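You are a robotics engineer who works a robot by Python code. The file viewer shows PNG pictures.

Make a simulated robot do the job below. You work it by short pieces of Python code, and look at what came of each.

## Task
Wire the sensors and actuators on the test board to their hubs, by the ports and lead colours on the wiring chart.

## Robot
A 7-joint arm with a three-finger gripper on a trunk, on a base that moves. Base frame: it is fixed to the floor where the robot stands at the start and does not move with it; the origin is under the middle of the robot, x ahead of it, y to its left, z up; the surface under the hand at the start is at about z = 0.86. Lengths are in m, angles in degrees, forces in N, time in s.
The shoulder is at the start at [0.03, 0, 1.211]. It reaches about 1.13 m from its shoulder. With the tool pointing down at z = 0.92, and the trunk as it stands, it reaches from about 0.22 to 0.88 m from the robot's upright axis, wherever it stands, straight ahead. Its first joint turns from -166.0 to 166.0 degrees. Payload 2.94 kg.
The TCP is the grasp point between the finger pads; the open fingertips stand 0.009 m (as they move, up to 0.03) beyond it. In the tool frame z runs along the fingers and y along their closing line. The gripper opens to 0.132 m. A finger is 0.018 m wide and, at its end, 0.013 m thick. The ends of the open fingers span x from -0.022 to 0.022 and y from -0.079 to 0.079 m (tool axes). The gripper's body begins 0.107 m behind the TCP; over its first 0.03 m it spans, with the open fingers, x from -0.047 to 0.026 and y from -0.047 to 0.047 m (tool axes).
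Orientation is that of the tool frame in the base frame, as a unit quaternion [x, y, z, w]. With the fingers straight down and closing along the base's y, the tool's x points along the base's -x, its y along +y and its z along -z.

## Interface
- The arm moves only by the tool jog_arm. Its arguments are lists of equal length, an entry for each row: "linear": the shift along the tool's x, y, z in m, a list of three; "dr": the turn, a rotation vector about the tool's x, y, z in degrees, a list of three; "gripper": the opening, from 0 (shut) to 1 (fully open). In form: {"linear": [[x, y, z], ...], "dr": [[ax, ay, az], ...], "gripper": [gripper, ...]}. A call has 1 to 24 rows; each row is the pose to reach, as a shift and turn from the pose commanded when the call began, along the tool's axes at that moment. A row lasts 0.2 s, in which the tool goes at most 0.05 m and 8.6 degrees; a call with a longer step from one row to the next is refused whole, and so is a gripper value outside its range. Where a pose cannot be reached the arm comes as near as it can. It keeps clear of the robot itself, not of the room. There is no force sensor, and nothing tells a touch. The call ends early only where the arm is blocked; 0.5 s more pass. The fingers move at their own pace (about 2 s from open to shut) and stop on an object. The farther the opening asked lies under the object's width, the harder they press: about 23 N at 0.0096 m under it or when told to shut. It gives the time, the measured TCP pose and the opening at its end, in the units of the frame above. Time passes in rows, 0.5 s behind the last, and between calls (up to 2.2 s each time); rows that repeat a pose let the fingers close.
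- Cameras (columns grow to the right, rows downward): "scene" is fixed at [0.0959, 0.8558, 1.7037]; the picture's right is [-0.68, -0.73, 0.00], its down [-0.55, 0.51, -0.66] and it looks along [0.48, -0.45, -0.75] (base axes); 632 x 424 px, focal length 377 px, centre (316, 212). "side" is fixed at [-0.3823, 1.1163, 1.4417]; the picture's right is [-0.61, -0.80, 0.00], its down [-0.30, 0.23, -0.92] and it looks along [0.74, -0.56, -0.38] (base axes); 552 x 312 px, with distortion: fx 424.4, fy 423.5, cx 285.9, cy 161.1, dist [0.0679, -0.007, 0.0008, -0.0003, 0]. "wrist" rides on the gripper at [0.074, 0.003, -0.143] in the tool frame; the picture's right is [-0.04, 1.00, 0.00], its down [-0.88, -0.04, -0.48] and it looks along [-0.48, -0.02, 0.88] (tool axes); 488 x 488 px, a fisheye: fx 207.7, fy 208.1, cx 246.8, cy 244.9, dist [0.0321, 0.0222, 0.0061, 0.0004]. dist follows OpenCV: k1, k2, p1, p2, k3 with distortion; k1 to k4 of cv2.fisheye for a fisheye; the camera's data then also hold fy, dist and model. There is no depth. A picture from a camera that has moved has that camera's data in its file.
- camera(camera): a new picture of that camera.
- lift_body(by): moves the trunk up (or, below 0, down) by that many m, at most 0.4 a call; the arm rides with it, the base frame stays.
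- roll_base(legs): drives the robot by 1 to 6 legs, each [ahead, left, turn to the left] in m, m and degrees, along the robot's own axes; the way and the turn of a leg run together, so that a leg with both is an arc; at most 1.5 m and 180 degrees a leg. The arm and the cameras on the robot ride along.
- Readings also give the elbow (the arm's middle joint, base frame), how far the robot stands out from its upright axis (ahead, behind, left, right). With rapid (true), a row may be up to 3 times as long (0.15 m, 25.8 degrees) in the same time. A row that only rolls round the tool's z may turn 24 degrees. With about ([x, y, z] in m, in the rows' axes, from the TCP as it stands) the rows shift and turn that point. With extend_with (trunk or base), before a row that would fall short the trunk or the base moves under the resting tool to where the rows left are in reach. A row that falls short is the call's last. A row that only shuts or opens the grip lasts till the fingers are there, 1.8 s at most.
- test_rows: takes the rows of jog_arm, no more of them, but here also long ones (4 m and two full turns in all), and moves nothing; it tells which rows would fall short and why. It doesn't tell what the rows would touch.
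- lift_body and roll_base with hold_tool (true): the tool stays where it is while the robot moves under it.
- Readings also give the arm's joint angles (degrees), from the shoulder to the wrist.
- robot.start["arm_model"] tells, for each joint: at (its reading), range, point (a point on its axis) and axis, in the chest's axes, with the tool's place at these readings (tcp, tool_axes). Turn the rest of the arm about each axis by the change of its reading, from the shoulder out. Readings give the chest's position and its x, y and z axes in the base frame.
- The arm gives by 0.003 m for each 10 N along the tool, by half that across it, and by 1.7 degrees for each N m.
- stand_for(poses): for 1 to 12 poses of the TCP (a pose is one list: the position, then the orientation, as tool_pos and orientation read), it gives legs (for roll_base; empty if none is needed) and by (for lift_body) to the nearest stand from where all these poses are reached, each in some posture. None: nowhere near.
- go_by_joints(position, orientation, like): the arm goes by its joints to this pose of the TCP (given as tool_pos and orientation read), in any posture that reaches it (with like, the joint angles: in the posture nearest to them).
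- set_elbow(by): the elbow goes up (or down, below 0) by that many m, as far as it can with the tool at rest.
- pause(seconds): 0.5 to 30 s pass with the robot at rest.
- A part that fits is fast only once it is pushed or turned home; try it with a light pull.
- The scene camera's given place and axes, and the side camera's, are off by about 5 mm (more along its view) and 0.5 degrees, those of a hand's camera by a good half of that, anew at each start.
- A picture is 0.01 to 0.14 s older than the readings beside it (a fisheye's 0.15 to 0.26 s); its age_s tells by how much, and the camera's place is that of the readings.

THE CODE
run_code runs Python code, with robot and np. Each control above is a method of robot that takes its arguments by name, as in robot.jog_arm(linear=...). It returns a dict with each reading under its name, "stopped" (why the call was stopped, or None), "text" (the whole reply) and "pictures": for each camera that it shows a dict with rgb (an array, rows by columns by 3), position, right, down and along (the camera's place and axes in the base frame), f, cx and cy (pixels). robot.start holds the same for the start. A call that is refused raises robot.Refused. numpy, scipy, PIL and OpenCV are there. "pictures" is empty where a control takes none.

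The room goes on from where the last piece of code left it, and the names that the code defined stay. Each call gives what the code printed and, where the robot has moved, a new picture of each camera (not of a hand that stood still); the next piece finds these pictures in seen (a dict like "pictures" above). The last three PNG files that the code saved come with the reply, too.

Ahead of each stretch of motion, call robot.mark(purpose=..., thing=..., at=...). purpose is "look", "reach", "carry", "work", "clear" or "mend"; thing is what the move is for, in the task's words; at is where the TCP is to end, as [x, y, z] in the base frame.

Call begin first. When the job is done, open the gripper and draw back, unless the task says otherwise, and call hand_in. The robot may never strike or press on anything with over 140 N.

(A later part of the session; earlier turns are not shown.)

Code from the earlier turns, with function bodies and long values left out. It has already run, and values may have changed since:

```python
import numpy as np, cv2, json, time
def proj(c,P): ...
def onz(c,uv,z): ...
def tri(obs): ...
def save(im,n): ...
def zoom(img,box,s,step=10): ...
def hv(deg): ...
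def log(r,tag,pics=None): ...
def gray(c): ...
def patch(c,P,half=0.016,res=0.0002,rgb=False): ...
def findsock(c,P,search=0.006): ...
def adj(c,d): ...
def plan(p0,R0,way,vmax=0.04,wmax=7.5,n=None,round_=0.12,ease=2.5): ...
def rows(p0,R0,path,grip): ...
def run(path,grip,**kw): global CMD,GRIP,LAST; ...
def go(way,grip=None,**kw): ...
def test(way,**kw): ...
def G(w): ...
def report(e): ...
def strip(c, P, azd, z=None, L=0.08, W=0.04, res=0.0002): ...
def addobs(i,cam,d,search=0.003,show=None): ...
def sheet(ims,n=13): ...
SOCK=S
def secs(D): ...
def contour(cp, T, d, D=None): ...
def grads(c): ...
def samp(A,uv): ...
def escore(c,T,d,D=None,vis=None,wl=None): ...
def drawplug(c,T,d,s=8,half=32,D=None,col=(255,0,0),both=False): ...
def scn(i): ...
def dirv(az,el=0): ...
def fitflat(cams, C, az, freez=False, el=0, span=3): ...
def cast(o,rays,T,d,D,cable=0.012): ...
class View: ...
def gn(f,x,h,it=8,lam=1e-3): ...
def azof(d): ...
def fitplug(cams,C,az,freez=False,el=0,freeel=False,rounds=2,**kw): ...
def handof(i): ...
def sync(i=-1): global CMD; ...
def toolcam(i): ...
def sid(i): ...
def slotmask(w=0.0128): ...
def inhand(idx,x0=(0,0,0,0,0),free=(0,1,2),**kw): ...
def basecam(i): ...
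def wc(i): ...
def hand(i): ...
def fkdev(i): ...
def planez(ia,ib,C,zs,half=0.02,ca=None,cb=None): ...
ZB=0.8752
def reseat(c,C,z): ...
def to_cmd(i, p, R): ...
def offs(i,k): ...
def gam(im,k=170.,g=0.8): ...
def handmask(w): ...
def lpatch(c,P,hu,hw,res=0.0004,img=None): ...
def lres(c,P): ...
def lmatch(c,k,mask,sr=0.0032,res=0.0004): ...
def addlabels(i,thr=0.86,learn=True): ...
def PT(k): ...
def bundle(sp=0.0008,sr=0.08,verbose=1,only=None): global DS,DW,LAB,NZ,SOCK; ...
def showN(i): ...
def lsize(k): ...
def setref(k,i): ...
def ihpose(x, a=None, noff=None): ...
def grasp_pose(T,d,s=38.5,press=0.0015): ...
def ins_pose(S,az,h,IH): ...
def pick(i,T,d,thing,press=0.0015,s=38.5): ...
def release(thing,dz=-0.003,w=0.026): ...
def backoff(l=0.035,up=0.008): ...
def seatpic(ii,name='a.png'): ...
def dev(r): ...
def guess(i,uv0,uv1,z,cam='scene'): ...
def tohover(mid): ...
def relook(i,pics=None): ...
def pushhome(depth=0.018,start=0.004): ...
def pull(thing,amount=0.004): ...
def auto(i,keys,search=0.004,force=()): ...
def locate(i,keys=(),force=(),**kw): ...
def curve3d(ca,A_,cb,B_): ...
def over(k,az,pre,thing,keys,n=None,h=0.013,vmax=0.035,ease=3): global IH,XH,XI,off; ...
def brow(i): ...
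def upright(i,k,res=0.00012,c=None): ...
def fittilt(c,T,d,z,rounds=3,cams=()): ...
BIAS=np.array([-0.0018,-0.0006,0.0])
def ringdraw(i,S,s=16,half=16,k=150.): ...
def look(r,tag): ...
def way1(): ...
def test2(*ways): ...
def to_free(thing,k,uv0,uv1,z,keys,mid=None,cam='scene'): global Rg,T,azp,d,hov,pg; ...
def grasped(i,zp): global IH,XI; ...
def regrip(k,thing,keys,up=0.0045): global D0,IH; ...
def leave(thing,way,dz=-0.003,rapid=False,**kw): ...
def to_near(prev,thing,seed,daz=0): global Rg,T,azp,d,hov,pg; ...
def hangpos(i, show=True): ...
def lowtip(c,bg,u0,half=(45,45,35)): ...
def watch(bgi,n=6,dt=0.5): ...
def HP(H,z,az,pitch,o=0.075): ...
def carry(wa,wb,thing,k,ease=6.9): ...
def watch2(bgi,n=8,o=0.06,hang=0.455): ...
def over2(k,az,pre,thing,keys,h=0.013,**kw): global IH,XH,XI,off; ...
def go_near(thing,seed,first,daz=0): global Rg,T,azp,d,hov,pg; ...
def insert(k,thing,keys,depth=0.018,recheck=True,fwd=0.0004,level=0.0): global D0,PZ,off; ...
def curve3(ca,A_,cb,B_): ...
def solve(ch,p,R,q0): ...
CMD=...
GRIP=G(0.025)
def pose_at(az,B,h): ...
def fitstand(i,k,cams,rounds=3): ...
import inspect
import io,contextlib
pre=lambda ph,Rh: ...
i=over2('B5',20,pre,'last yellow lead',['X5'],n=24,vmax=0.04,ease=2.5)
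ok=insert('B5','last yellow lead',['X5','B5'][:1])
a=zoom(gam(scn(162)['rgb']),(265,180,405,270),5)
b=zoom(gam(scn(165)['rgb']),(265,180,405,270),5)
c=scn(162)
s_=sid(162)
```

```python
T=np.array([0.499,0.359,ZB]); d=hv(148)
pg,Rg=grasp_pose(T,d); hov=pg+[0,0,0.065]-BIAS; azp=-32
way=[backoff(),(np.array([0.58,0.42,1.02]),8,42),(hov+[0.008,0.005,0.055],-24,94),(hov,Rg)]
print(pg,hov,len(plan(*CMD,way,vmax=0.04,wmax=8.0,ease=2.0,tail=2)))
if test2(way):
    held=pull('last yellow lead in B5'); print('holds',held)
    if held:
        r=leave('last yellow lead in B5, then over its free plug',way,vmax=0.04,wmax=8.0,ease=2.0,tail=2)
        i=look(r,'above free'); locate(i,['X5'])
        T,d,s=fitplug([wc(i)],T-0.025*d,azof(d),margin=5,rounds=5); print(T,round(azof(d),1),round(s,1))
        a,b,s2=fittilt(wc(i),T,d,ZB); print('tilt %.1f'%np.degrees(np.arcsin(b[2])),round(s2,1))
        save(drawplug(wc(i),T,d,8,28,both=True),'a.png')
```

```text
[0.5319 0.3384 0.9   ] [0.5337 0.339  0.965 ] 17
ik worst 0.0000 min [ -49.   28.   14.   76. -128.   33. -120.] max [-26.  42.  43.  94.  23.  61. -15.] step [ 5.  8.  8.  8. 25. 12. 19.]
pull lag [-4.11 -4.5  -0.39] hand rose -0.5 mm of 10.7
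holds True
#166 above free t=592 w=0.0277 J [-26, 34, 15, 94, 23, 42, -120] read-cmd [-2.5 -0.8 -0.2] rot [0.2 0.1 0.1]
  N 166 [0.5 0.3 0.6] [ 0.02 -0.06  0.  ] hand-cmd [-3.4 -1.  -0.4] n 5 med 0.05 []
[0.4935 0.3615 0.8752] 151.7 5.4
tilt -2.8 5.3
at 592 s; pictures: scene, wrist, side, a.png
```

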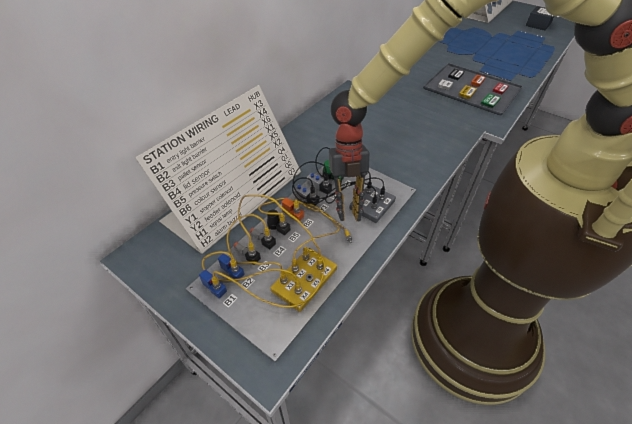

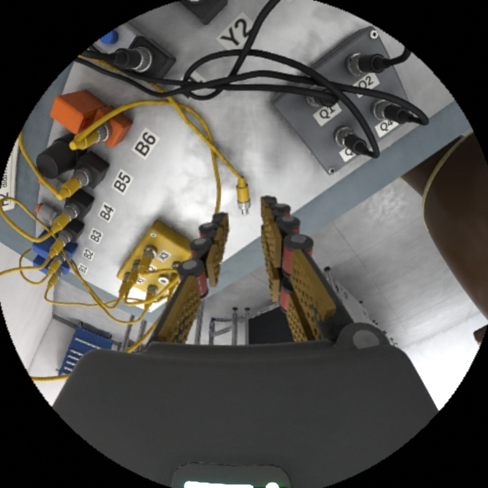

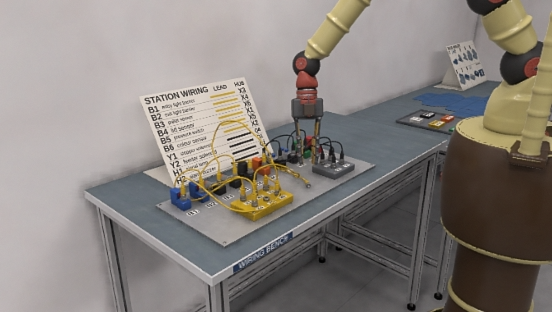

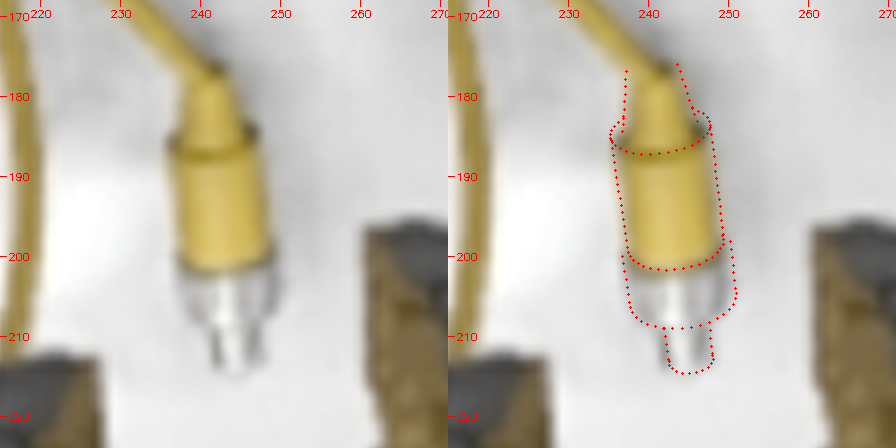

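```python
save(zoom(gam(wc(i)['rgb'],k=230),(30,60,300,340),4),'a.png')
save(zoom(gam(scn(i)['rgb']),(260,180,380,300),8),'b.png')
save(zoom(gam(sid(i)['rgb']),(225,135,335,220),9),'c.png')
for az0 in (146,150,154):
    print(fitplug([wc(i)],T-0.025*d,az0,margin=3,rounds=5))
print(fitplug([wc(i),scn(i)],T-0.025*d,150,margin=3,rounds=5))
print(fitplug([scn(i)],T-0.025*d,150,margin=3,rounds=5))
```

```text
(array([0.493 , 0.3626, 0.8752]), array([-0.871 ,  0.4913,  0.    ]), 5.18231365495056)
(array([0.493 , 0.3626, 0.8752]), array([-0.8707,  0.4918,  0.    ]), 5.159364311984057)
(array([0.4929, 0.3625, 0.8752]), array([-0.8727,  0.4883,  0.    ]), 5.165038223306359)
(array([0.493 , 0.3626, 0.8752]), array([-0.8719,  0.4897,  0.    ]), 4.963722194810354)
(array([0.4933, 0.3638, 0.8752]), array([-0.8656,  0.5008,  0.    ]), 3.810500134838569)
at 592 s; pictures: a.png, b.png, c.png
```

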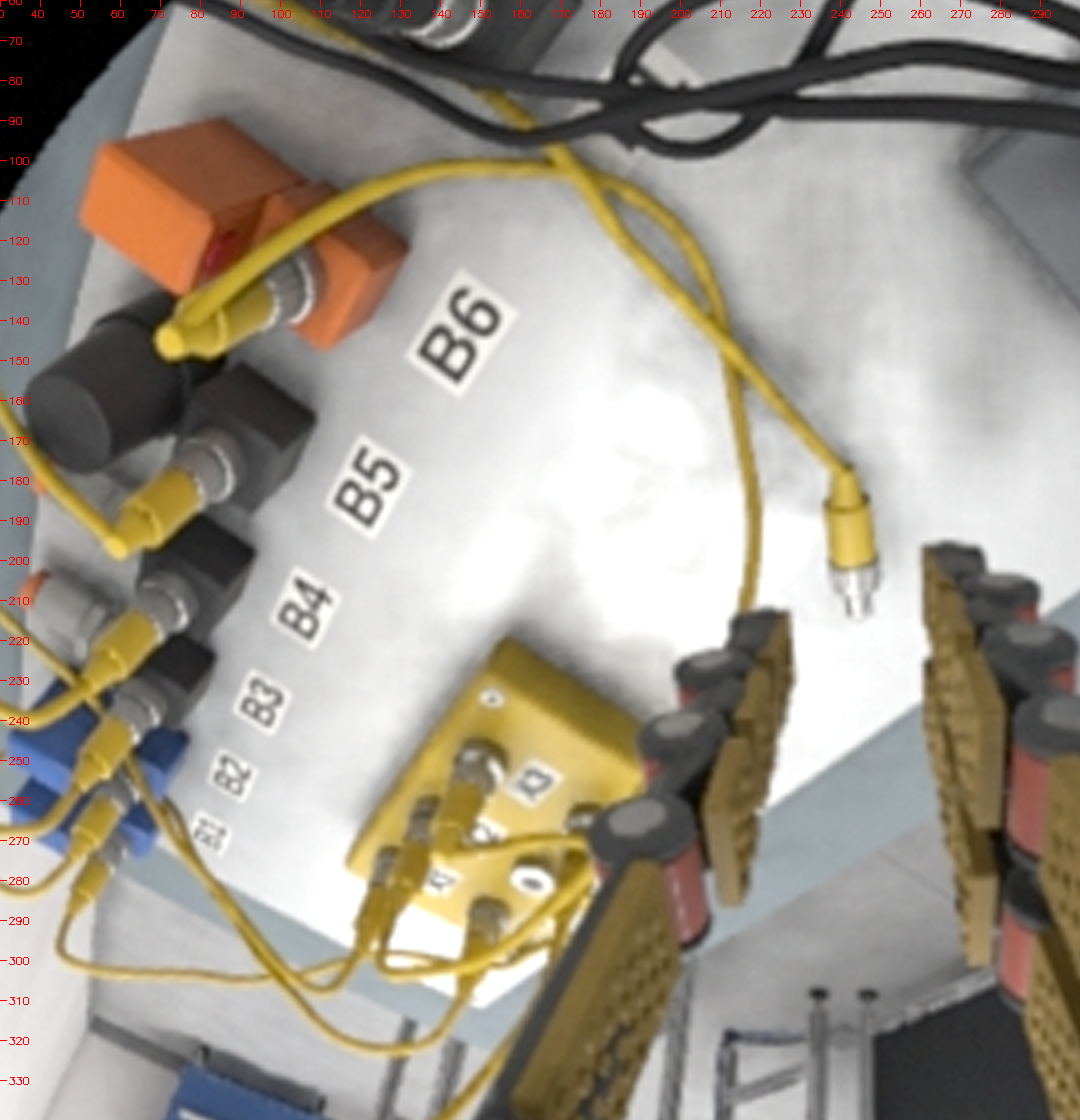

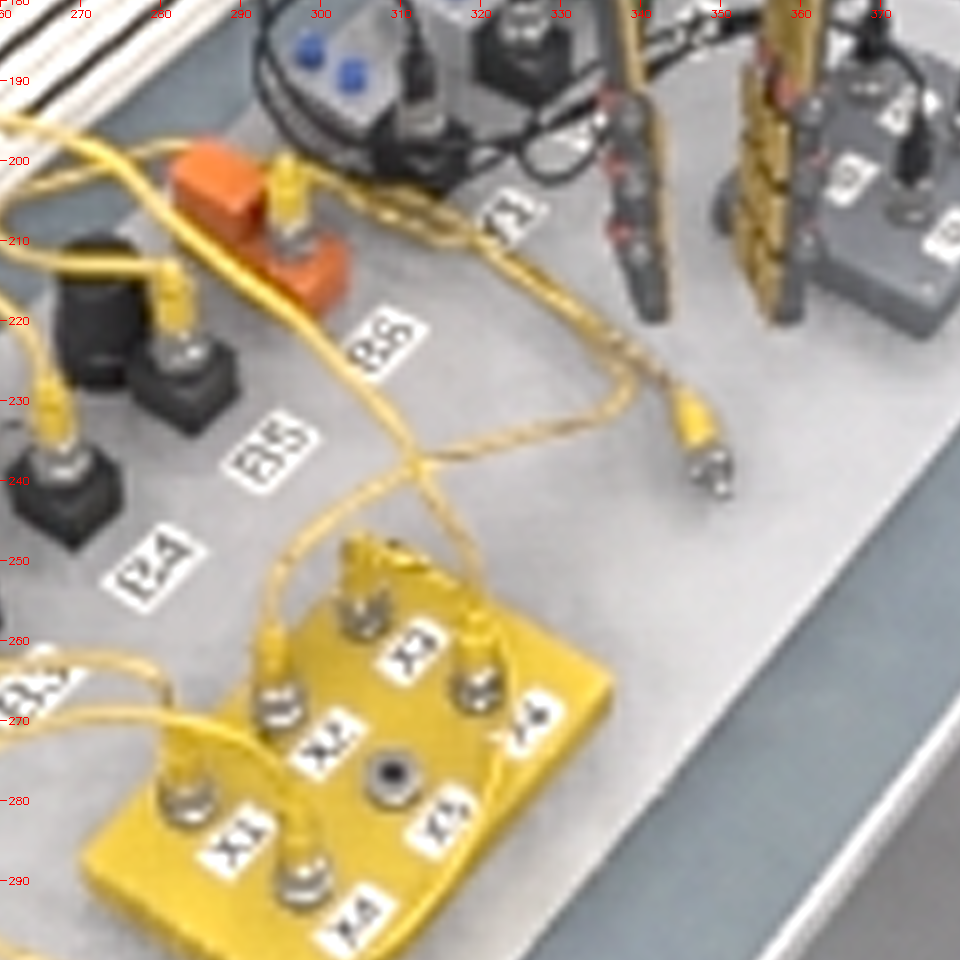

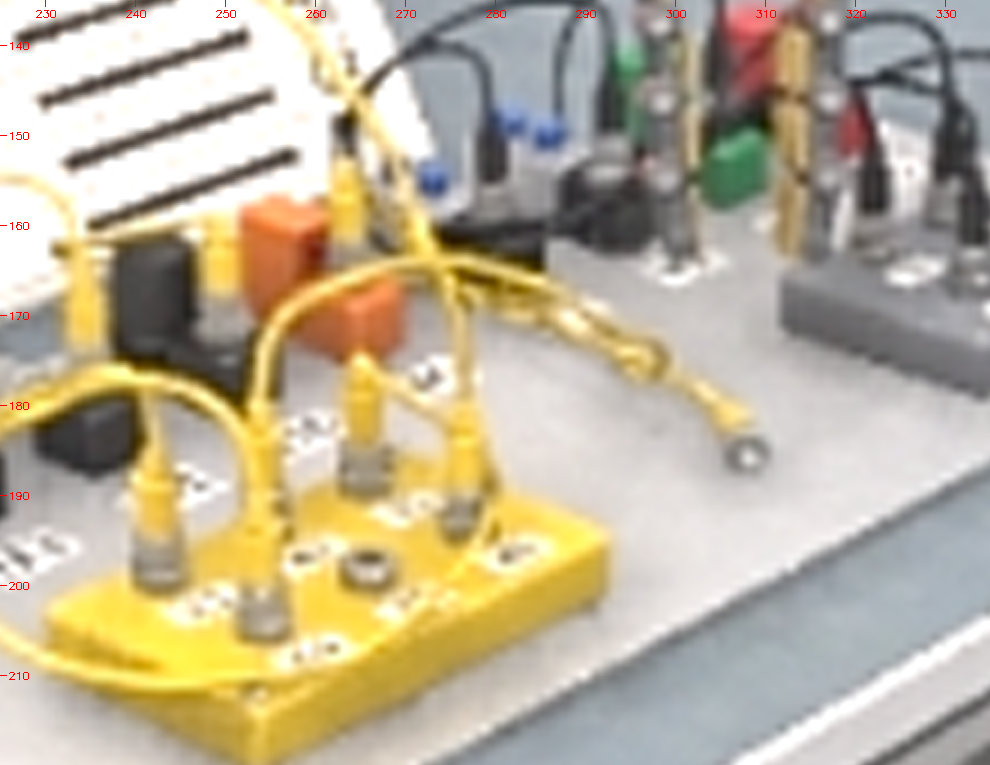

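```python
T,d,s=fitplug([wc(i)],T-0.025*d,150,margin=3,rounds=5)
A_=np.array([(172,103),(190,110),(203,122),(210,137),(215,160),(218.5,180),(219,195),(217,211)],float)
B_=np.array([(318,211),(325,215),(333,220),(337,224),(339,228),(337,231),(332,232.7),(325,234.5),(312,238),(302,243),(296,249)],float)
P=curve3(wc(i),A_,scn(i),B_)
print(P)
pg,Rg=grasp_pose(T,d)
try:
    Pp=np.array([np.array(p)[:3] for p in P]); print(((Pp-pg)@Rg*1e3).round(1))
except Exception as e: print(e)
for a,b in [((258,208),(231.5,162)),((281,213),(249,159)),((283,198),(254,158))]:
    print(tri([(scn(i),np.array(a,float)),(sid(i),np.array(b,float)+[0,1])]))
save(zoom(gam(scn(i)['rgb']),(240,175,330,245),11),'b.png')
```

```text
[[0.6398 0.3452 0.8712]
 [0.6232 0.3379 0.8649]
 [0.6057 0.3355 0.8655]
 [0.5898 0.338  0.8717]
 [0.5698 0.3458 0.883 ]
 [0.5531 0.3535 0.8919]
 [0.5472 0.3601 0.8751]
 [0.5421 0.3605 0.8998]
 [0.539  0.3638 0.8924]
 [0.5331 0.3691 0.9103]
 [0.5321 0.3701 0.9084]]
[[101.7 -57.    0.8]
 [ 93.  -42.5   9.9]
 [ 79.3 -31.8  13.1]
 [ 63.1 -26.2  11.4]
 [ 39.5 -23.1   6.4]
 [ 19.5 -21.6   2.8]
 [ 16.  -24.4  21.3]
 [  4.8 -22.3  -1.2]
 [  2.7 -23.7   7.2]
 [ -9.7 -25.3  -8. ]
 [-10.5 -25.8  -5.7]]
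(array([0.7391, 0.4855, 0.9112]), [array([ 0.56, -0.11]), array([-0.5 ,  0.04])])
(array([0.6559, 0.4685, 0.9447]), [array([ 0.01, -0.  ]), array([-0.01,  0.  ])])
(array([0.7201, 0.4099, 0.9128]), [array([ 0.3 , -0.07]), array([-0.27,  0.03])])
at 592 s; pictures: b.png
```

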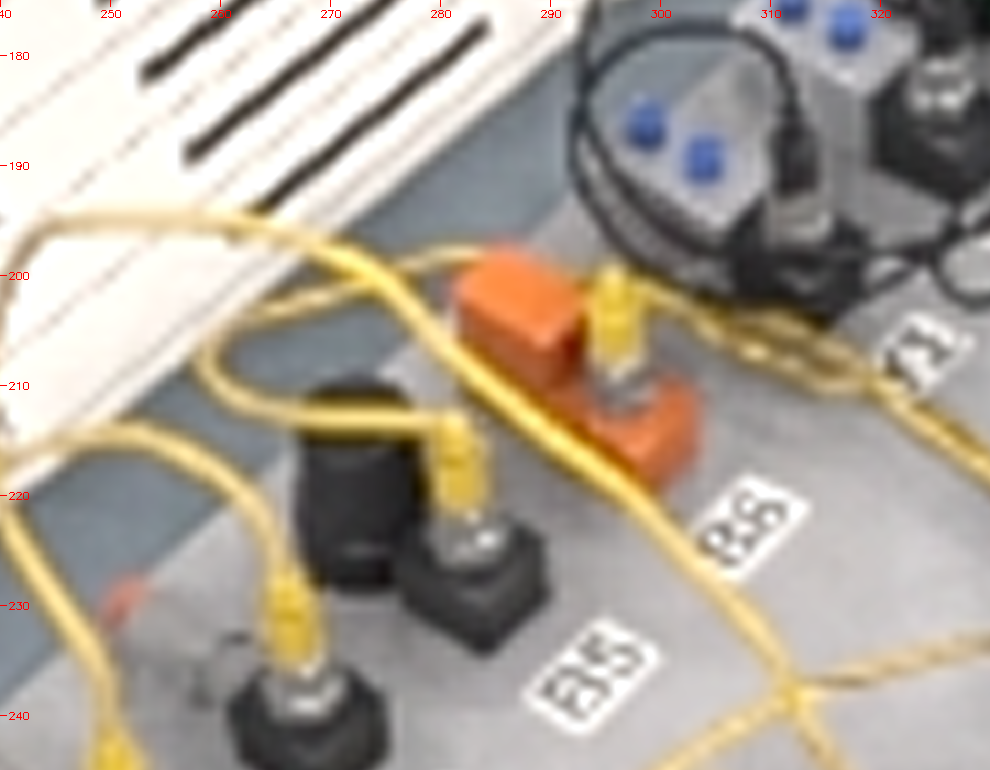

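```python
import dis
f=io.StringIO()
with contextlib.redirect_stdout(f): dis.dis(pick)
out=[l.split(None,1)[-1] for l in f.getvalue().splitlines() if l.strip()]
print(' | '.join(' '.join(x.split()[-2:]) for x in out)[:5000])
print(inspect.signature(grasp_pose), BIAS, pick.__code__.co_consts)
```

```text
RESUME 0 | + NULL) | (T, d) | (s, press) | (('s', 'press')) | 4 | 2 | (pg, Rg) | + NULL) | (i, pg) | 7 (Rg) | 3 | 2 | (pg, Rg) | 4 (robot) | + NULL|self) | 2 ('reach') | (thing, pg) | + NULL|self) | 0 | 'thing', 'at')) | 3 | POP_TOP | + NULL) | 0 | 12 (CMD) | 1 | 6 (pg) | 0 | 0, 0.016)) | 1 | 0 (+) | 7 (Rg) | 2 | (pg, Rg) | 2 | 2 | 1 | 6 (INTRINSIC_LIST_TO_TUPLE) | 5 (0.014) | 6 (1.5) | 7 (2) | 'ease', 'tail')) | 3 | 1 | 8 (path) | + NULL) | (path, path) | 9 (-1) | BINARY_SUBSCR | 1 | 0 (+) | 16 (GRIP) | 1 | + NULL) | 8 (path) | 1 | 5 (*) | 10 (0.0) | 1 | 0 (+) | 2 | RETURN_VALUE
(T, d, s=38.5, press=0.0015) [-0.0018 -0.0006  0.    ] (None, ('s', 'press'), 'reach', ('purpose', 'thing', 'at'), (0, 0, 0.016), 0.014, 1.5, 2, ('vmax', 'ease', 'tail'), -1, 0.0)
at 592 s; pictures: none, as the robot has not moved
```

```python
pg,Rg=grasp_pose(T,d,s=39.5,press=0.0008); pg,Rg=to_cmd(i,pg,Rg); y=Rg[:,1]
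way=[(pg+0.011*y+[0,0,0.04],Rg),(pg+0.011*y+[0,0,0.021],Rg),(pg+0.001*y+[0,0,0.014],Rg),(pg,Rg)]
robot.mark(purpose='reach',thing='last yellow lead, free plug',at=pg.tolist())
path=plan(*CMD,way,vmax=0.009,ease=1.5,tail=2); print(len(path))
r=run(path,GRIP); i=look(r,'round plug'); locate(i,['X5'],verbose=False)
T2,d2,s=fitplug([wc(i)],T-0.025*d,azof(d),margin=3,rounds=4); print(T2,round(azof(d2),1),round(s,1),'was',T,round(azof(d),1))
p,R=hand(i); print('tip in tool mm',((T2-p)@R*1e3).round(1),'low corner',(p+R@[0.022,0,0.03])[2])
save(drawplug(wc(i),T2,d2,6,45,both=True),'a.png')
```

```text
10
#167 round plug t=594 w=0.0277 J [-26, 40, 17, 90, 25, 39, -124] read-cmd [-1.4 -1.8  1.4] rot [-0.1  0.2  0.3]
[0.4926 0.362  0.8752] 151.9 5.3 was [0.493  0.3626 0.8752] 150.5
tip in tool mm [-32.4   1.5  37.8] low corner 0.8679175736128982
at 594 s; pictures: scene, wrist, side, a.png
```

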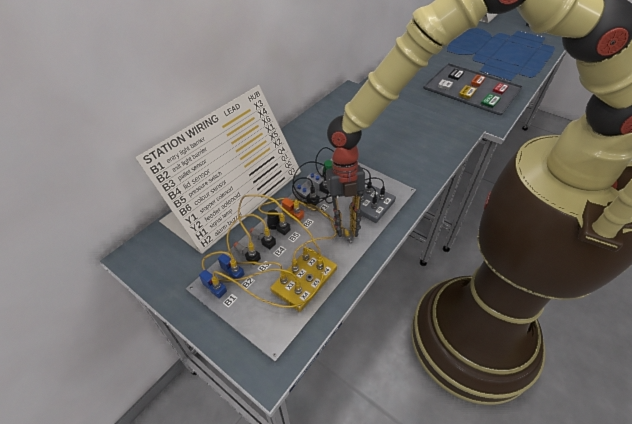

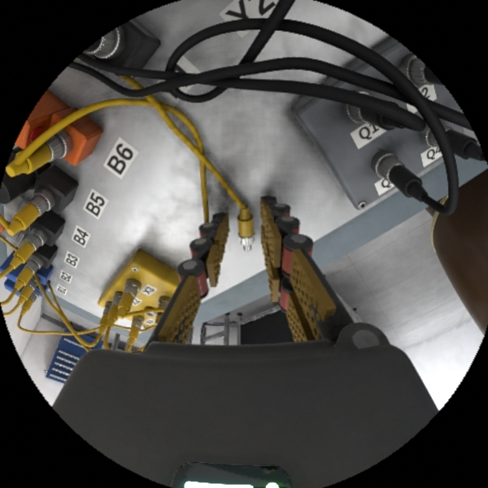

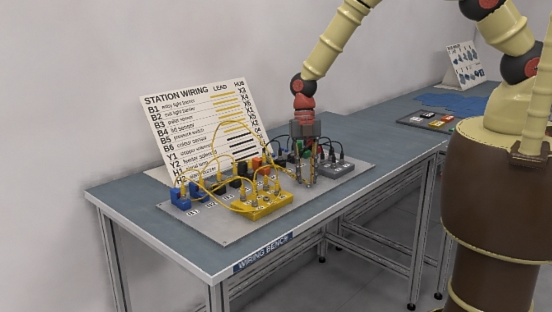

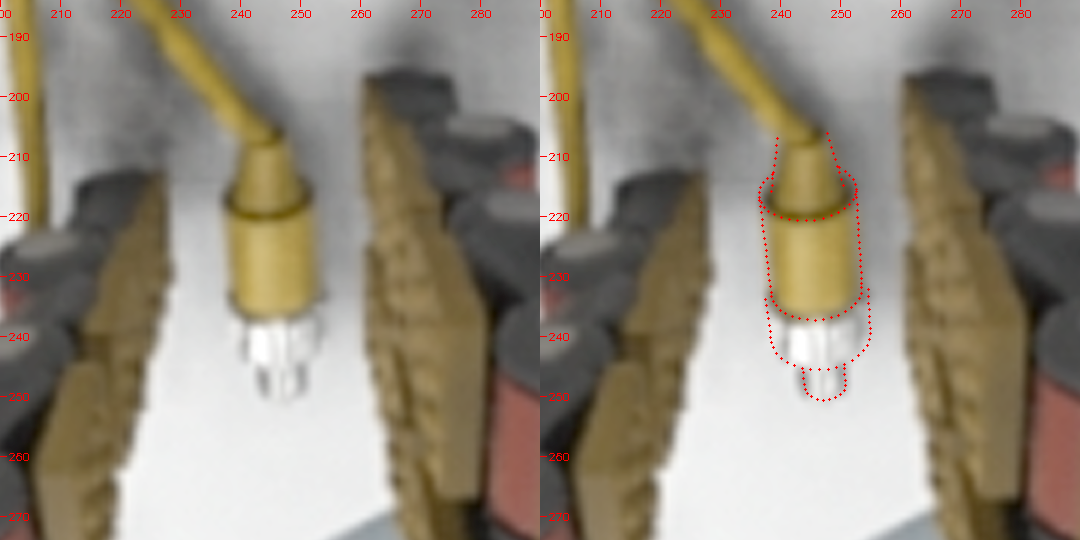

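```python
r=run([CMD],0.0); i=look(r,'closed'); locate(i,['X5'],verbose=False); print(grasped(i,ZB))
```

```text
#168 closed t=595 w=0.0128 J [-27, 40, 17, 90, 25, 39, -124] read-cmd [-2.2 -1.1  0.1] rot [-0.1  0.2  0.3]
in hand [40.58 -0.26  1.11  0.    0.  ] 5.2 low corner z 0.8663 tip z-plane -0.4 mm
True
at 595 s; pictures: scene, wrist, side, g.png
```

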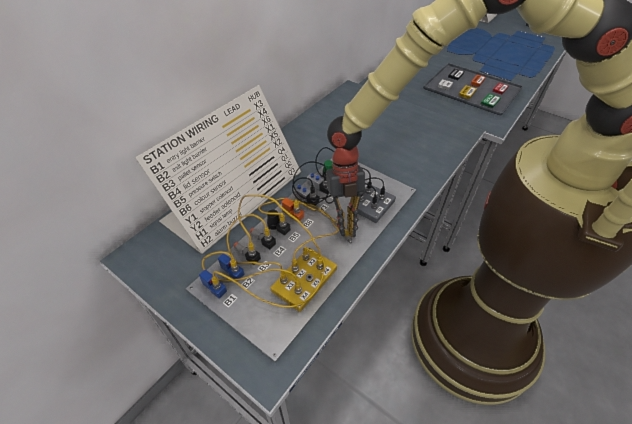

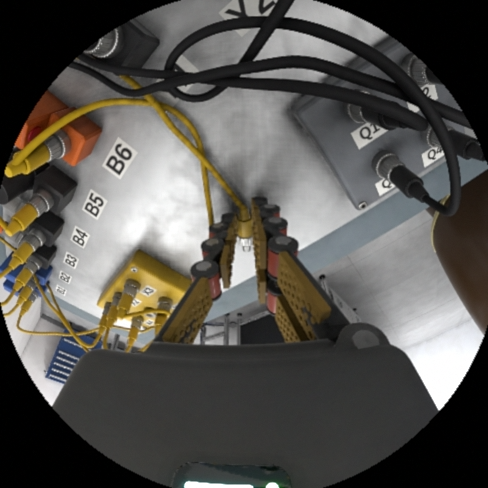

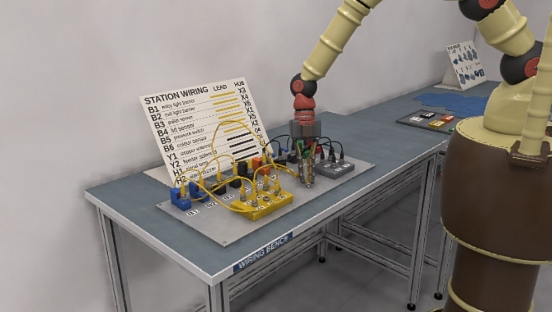

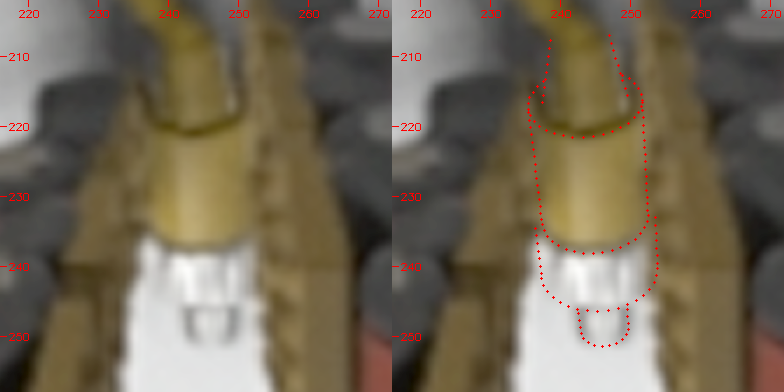

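```python
p0,R0=CMD
way=[(p0+[0.0,0,0.05],R0),(np.array([0.52,0.36,1.08]),-20,75),(np.array([0.475,0.395,1.19]),0,35)]
if test2(way):
    robot.mark(purpose='carry',thing='last yellow lead, free plug to X5',at=[0.455,0.525,0.953])
    r=go(way,0.0,vmax=0.035,wmax=7.5,ease=2.5,tail=0); i=look(r,'raised')
    save(np.hstack([zoom(gam(scn(i)['rgb']),(230,100,400,300),4),cv2.resize(zoom(gam(sid(i)['rgb']),(200,70,330,223),5),(680,800))]),'a.png')
```

```text
ik worst 0.0000 min [ -61.   16.   13.   89.  -69.   40. -124.] max [-26.  41.  18. 102.  25.  60. -53.] step [ 7.  6.  2.  3. 20.  5. 18.]
#169 raised t=598 w=0.0128 J [-61, 15, 18, 103, -69, 60, -52] read-cmd [-3.9 -2.9 -0.6] rot [-0.2  0.  -0.1]
at 599 s; pictures: scene, wrist, side, a.png
```

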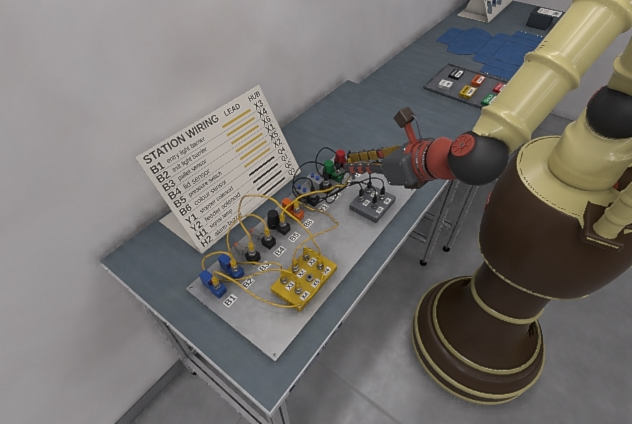

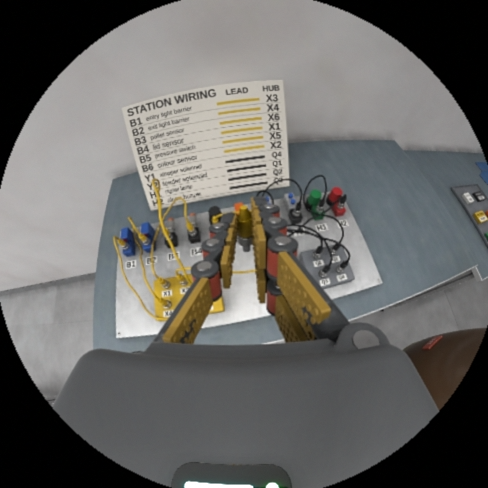

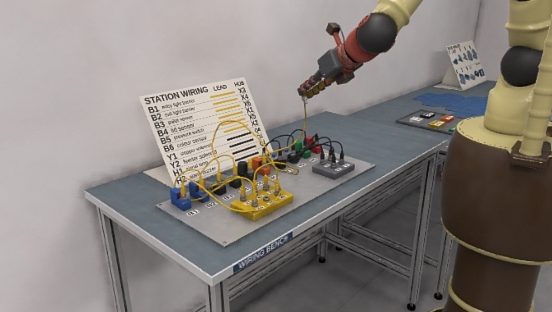

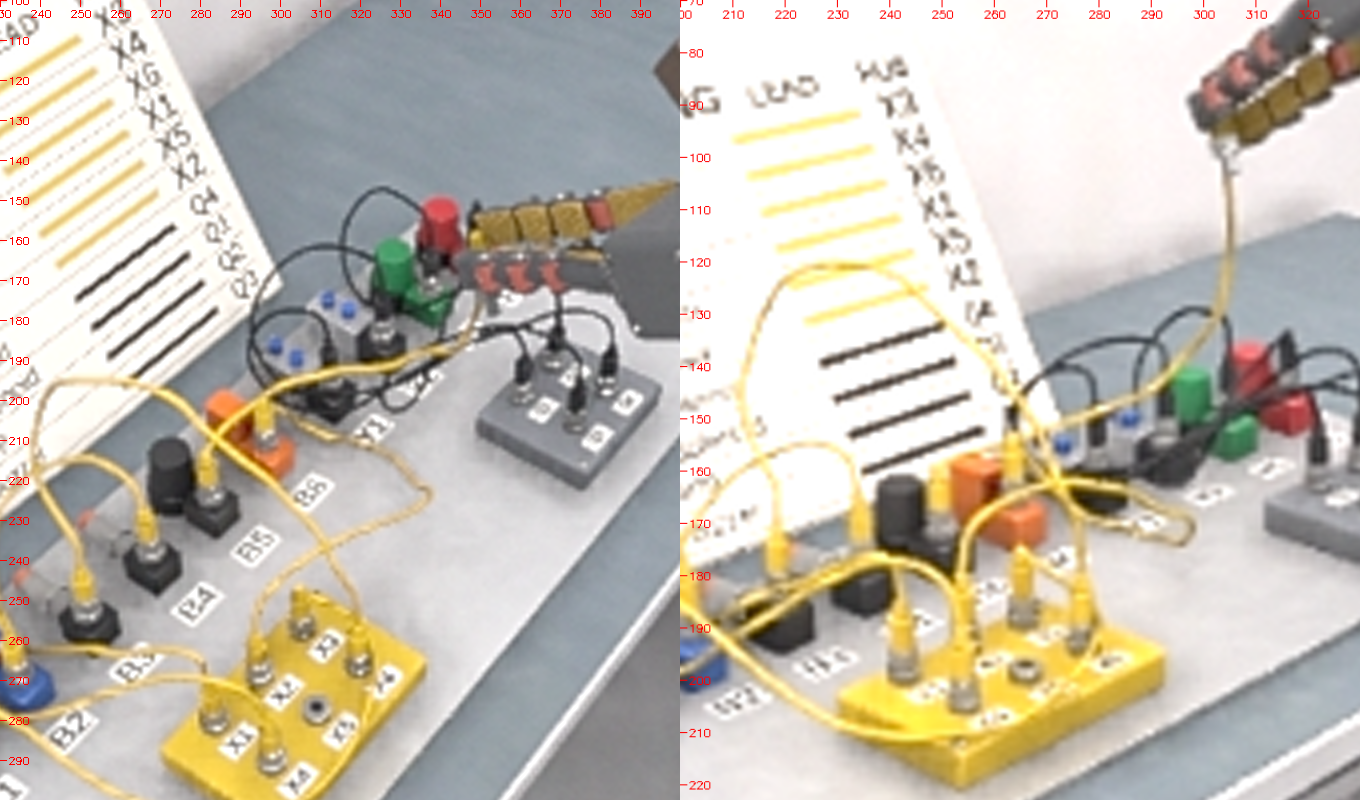

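```python
pre=lambda ph,Rh:[(np.array([0.445,0.425,1.08]),7,22),(np.array([0.428,0.46,0.99]),10,16),(np.array([0.432,0.512,0.974]),Rh),(ph+[-0.002,0,0.012],Rh)]
i=over2('X5',10,pre,'last yellow lead, free plug',[],n=18,vmax=0.03,ease=2.5)
save(zoom(gam(wc(i)['rgb']),(140,150,360,340),5),'b.png')
```

```text
ik worst 0.0000 min [-69.  17.  19.  77. -95.  59. -51.] max [-61.  51.  30. 102. -71.  71. -21.] step [ 3. 11.  5.  9. 11.  5. 13.]
#170 over X5 t=603 w=0.0128 J [-67, 49, 28, 78, -95, 70, -25] read-cmd [-1.6 -1.7 -1.5] rot [0.1 0.1 0.2]
  N 170 [-0.3  0.1 -0.9] [-0.02 -0.07 -0.06] hand-cmd [-2.3 -1.7 -0.9] n 5 med 0.19 []
in hand now [40.63  0.55  0.39  0.    0.  ] 5.3 at grip [40.58 -0.26  1.11  0.    0.  ]
tip - X5 (mm) [-0.29 -1.7  12.06] axis [ 0.001  0.006 -1.   ]
at 603 s; pictures: scene, wrist, side, a.png, b.png
```

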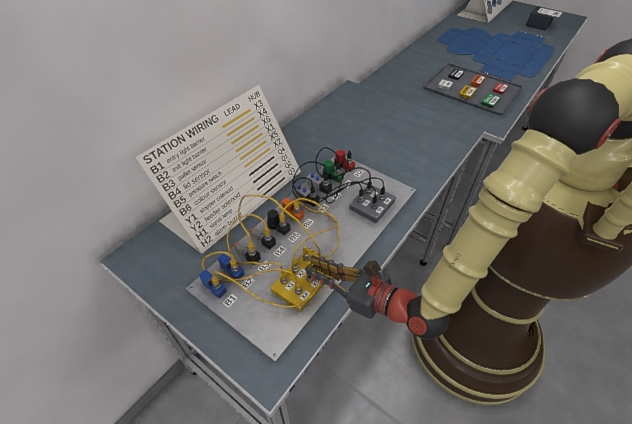

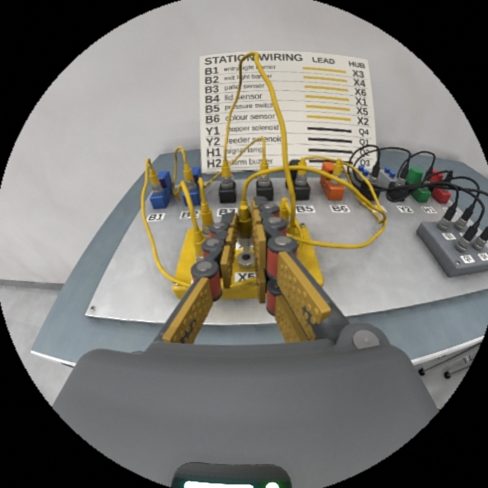

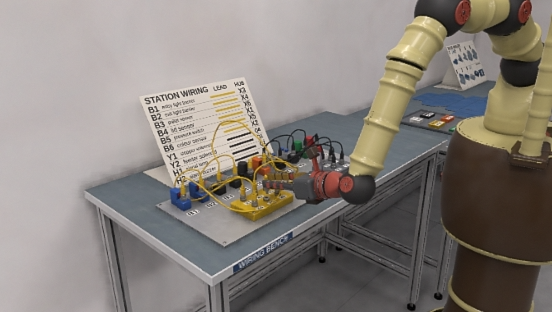

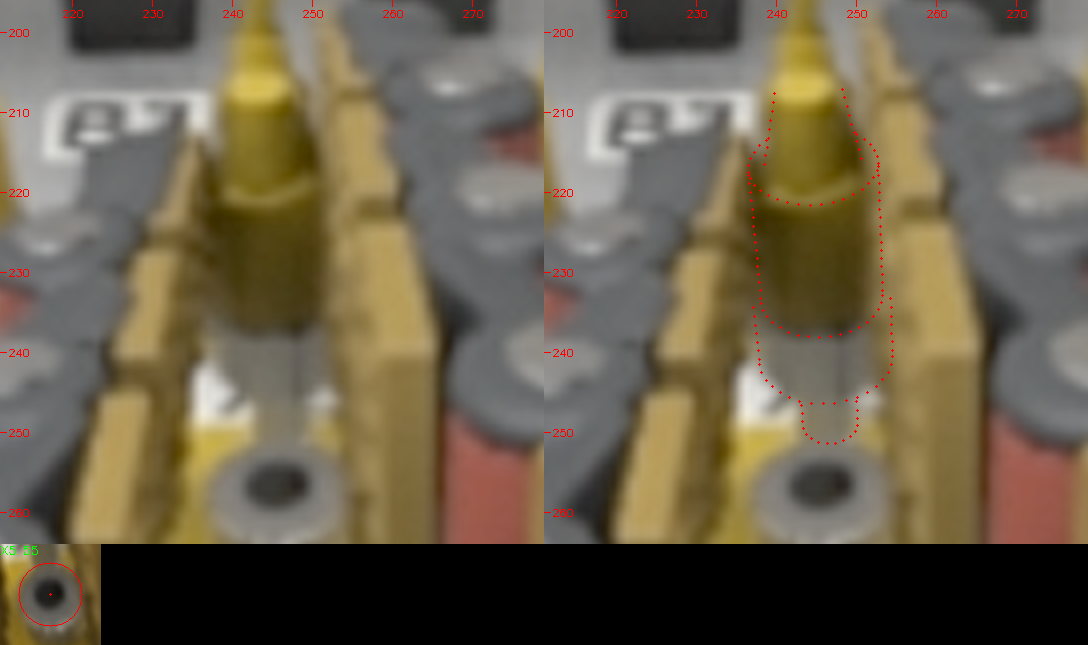

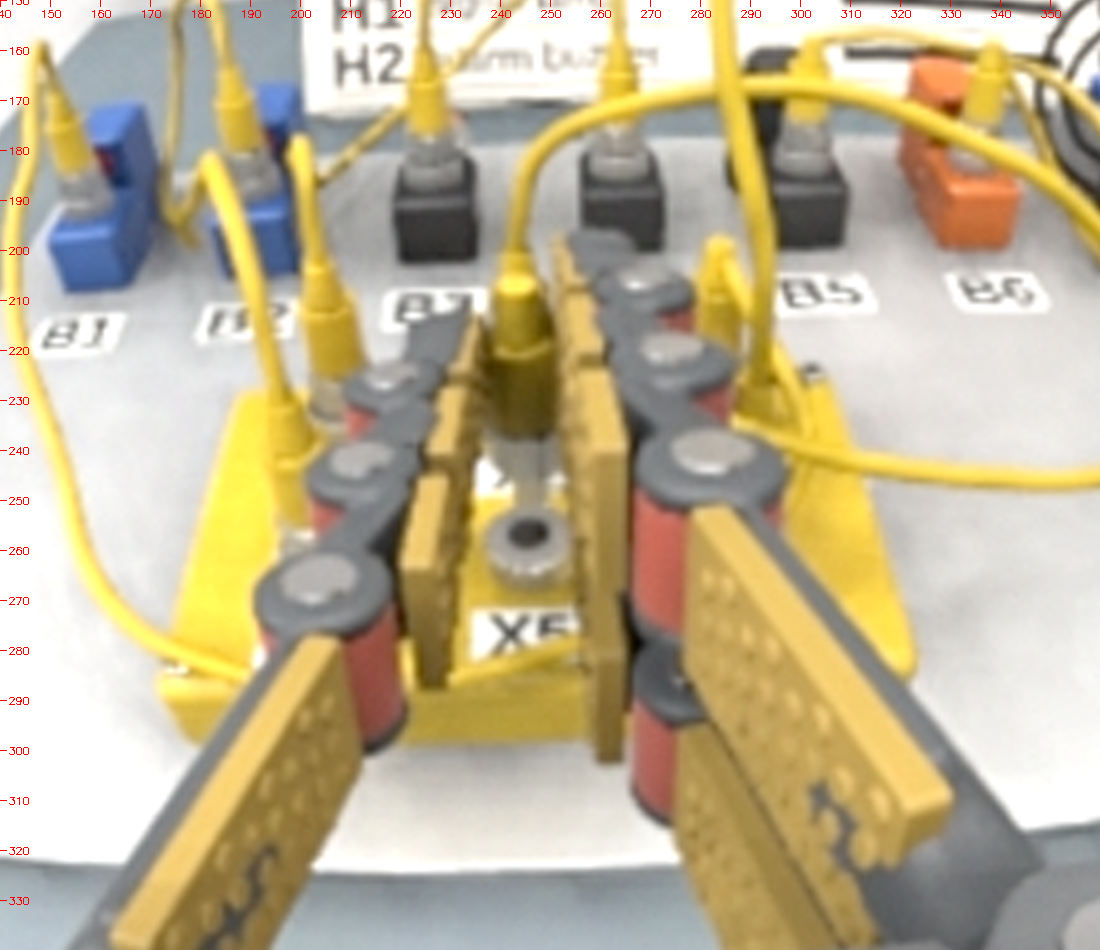

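```python
IH=ihpose([40.5,0.05,0.8,0,0]); off=offs(i,'X5')
ok=insert('X5','last yellow lead, free plug',['X5']); print(ok)
```

```text
tip - X5 (mm) [-0.34 -1.42 12.2 ] axis [ 0.002 -0.001 -1.   ]
#171 low X5 t=603 w=0.0128 J [-67, 50, 27, 77, -95, 70, -25] read-cmd [-2.1 -1.3 -1.6] rot [0.  0.1 0.1]
tip - X5 (mm) [ 0.25 -0.66  5.37] axis [ 0.005 -0.002 -1.   ]
#172 entry X5 t=604 w=0.0128 J [-67, 51, 28, 76, -95, 70, -25] read-cmd [-2.5 -1.9  1. ] rot [0.1 0.3 0.2]
tip - X5 (mm) [ 0.26 -1.11 -2.41] axis [ 0.006 -0.    -1.   ]
entry lag [1.85 3.39 0.1 ] slip px -0.9
push lag [4.96 7.79 0.69]
#173 home X5 t=606 w=0.0128 J [-68, 53, 27, 75, -95, 71, -24] read-cmd [-3.5 -1.7  5.6] rot [-0.2  1.1  0.2]
  N 173 [ 0.4 -0.2  0.2] [-0.01 -0.02 -0.01] hand-cmd [-3.2 -2.2  5.6] n 1 med 0.02 []
tip - X5 (mm) [  0.25  -0.07 -11.69] axis [ 0.018  0.001 -1.   ]
slip px -0.9
True
at 606 s; pictures: scene, wrist, side, a.png
```

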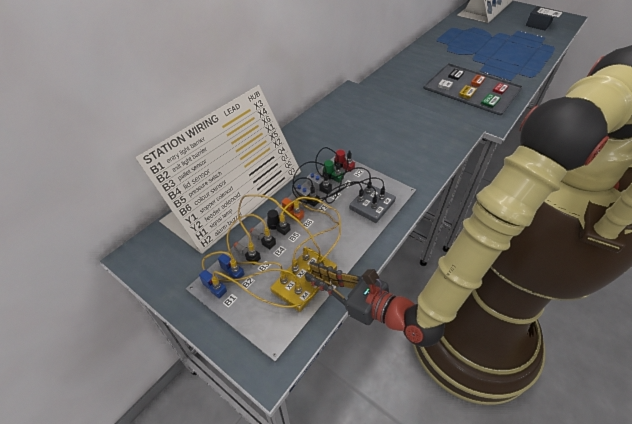

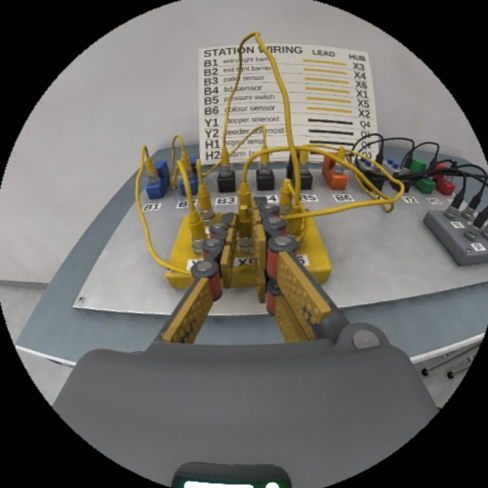

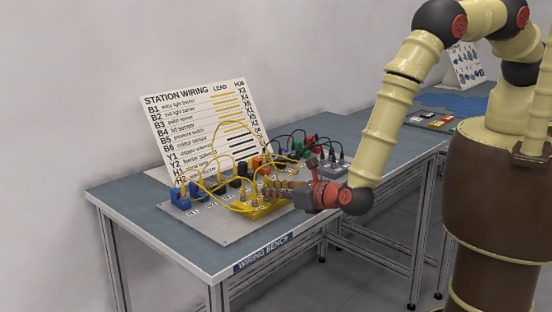

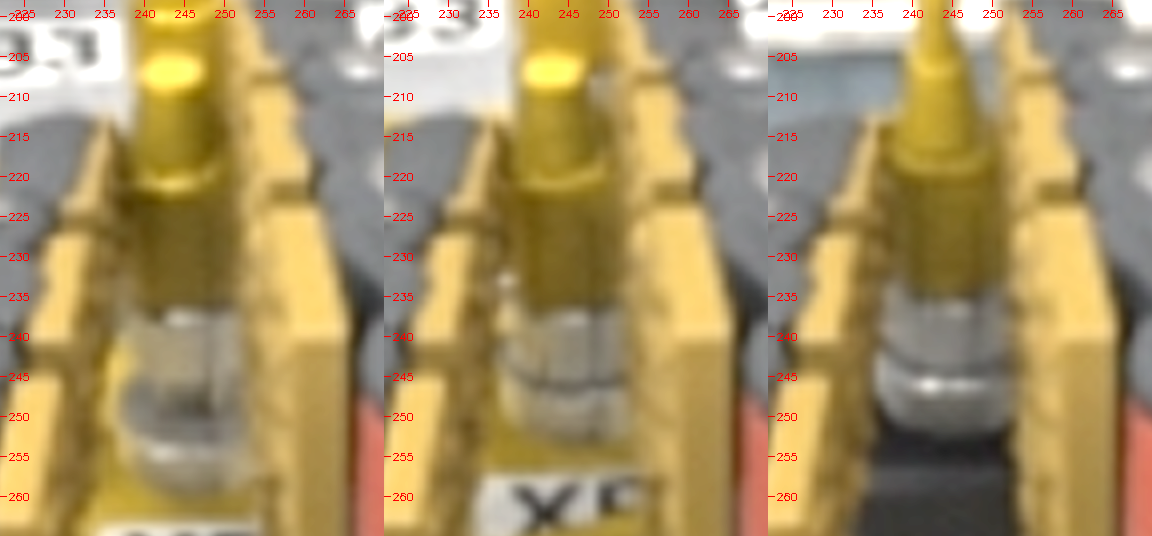

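```python
held=pull('last yellow lead in X5'); print('holds',held)
if held:
    p,R=CMD; pn=p+[0,0,-0.003]
    way=[(pn-0.045*R[:,2]+[0,0,0.002],R),(pn-0.085*R[:,2]+[0,0,0.02],R)]
    robot.mark(purpose='clear',thing='last yellow lead in X5',at=way[-1][0].tolist())
    path=plan(pn,R,way,vmax=0.022,ease=2.0,tail=0)
    r=run([(pn,R),(pn,R)]+[q[:2] for q in path],[0.0]+[G(0.022)]*(len(path)+1)); i=look(r,'released X5')
    save(zoom(gam(wc(i)['rgb']),(140,110,380,300),5),'a.png')
```

```text
pull lag [-3.25 -2.7  -0.44] hand rose 1.3 mm of 11.8
holds True
#174 released X5 t=609 w=0.0215 J [-75, 46, 28, 81, -88, 74, -25] read-cmd [-1.8 -1.2 -2.5] rot [ 0.1  0.2 -0.1]
at 609 s; pictures: scene, wrist, side, a.png
```

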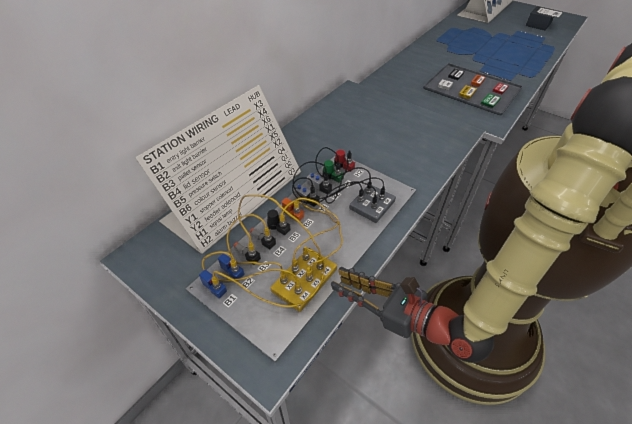

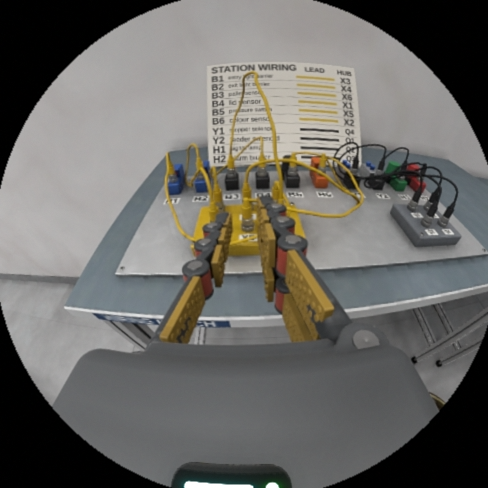

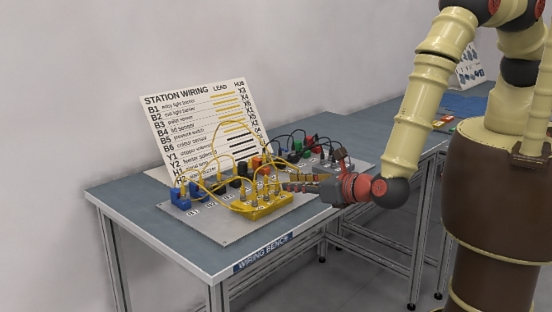

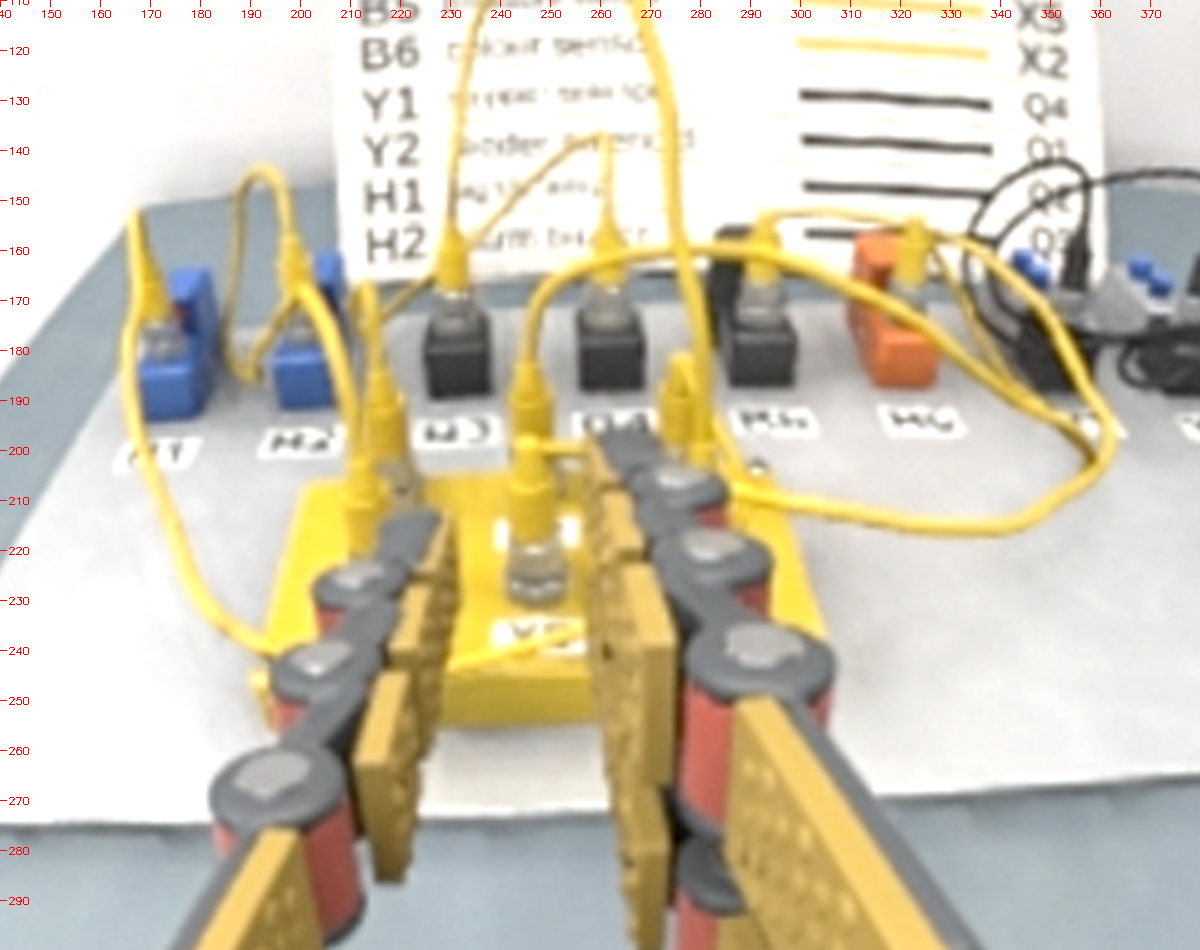

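```python
way=[(np.array([0.355,0.49,1.03]),10,22),(np.array([0.36,0.43,1.13]),10,32)]
if test2(way):
    robot.mark(purpose='clear',thing='test board',at=way[-1][0].tolist())
    r=go(way,1.0,vmax=0.03,ease=2.5,tail=2); i=look(r,'clear')
    save(zoom(gam(wc(i)['rgb'],k=210),(100,130,420,340),4),'a.png')
    save(zoom(gam(scn(i)['rgb']),(180,135,420,330),5),'b.png')
    save(zoom(gam(sid(i)['rgb']),(160,110,370,230),6),'c.png')
```

```text
ik worst 0.0000 min [-75.  18.  23.  81. -88.  60. -42.] max [-73.  45.  28. 103. -75.  72. -26.] step [ 1. 11.  2.  9.  5.  5.  6.]
#175 clear t=612 w=0.1321 J [-74, 17, 25, 102, -75, 61, -42] read-cmd [-1.8 -2.  -0.7] rot [-0.  -0.  -0.1]
at 612 s; pictures: scene, wrist, side, a.png, b.png, c.png
```

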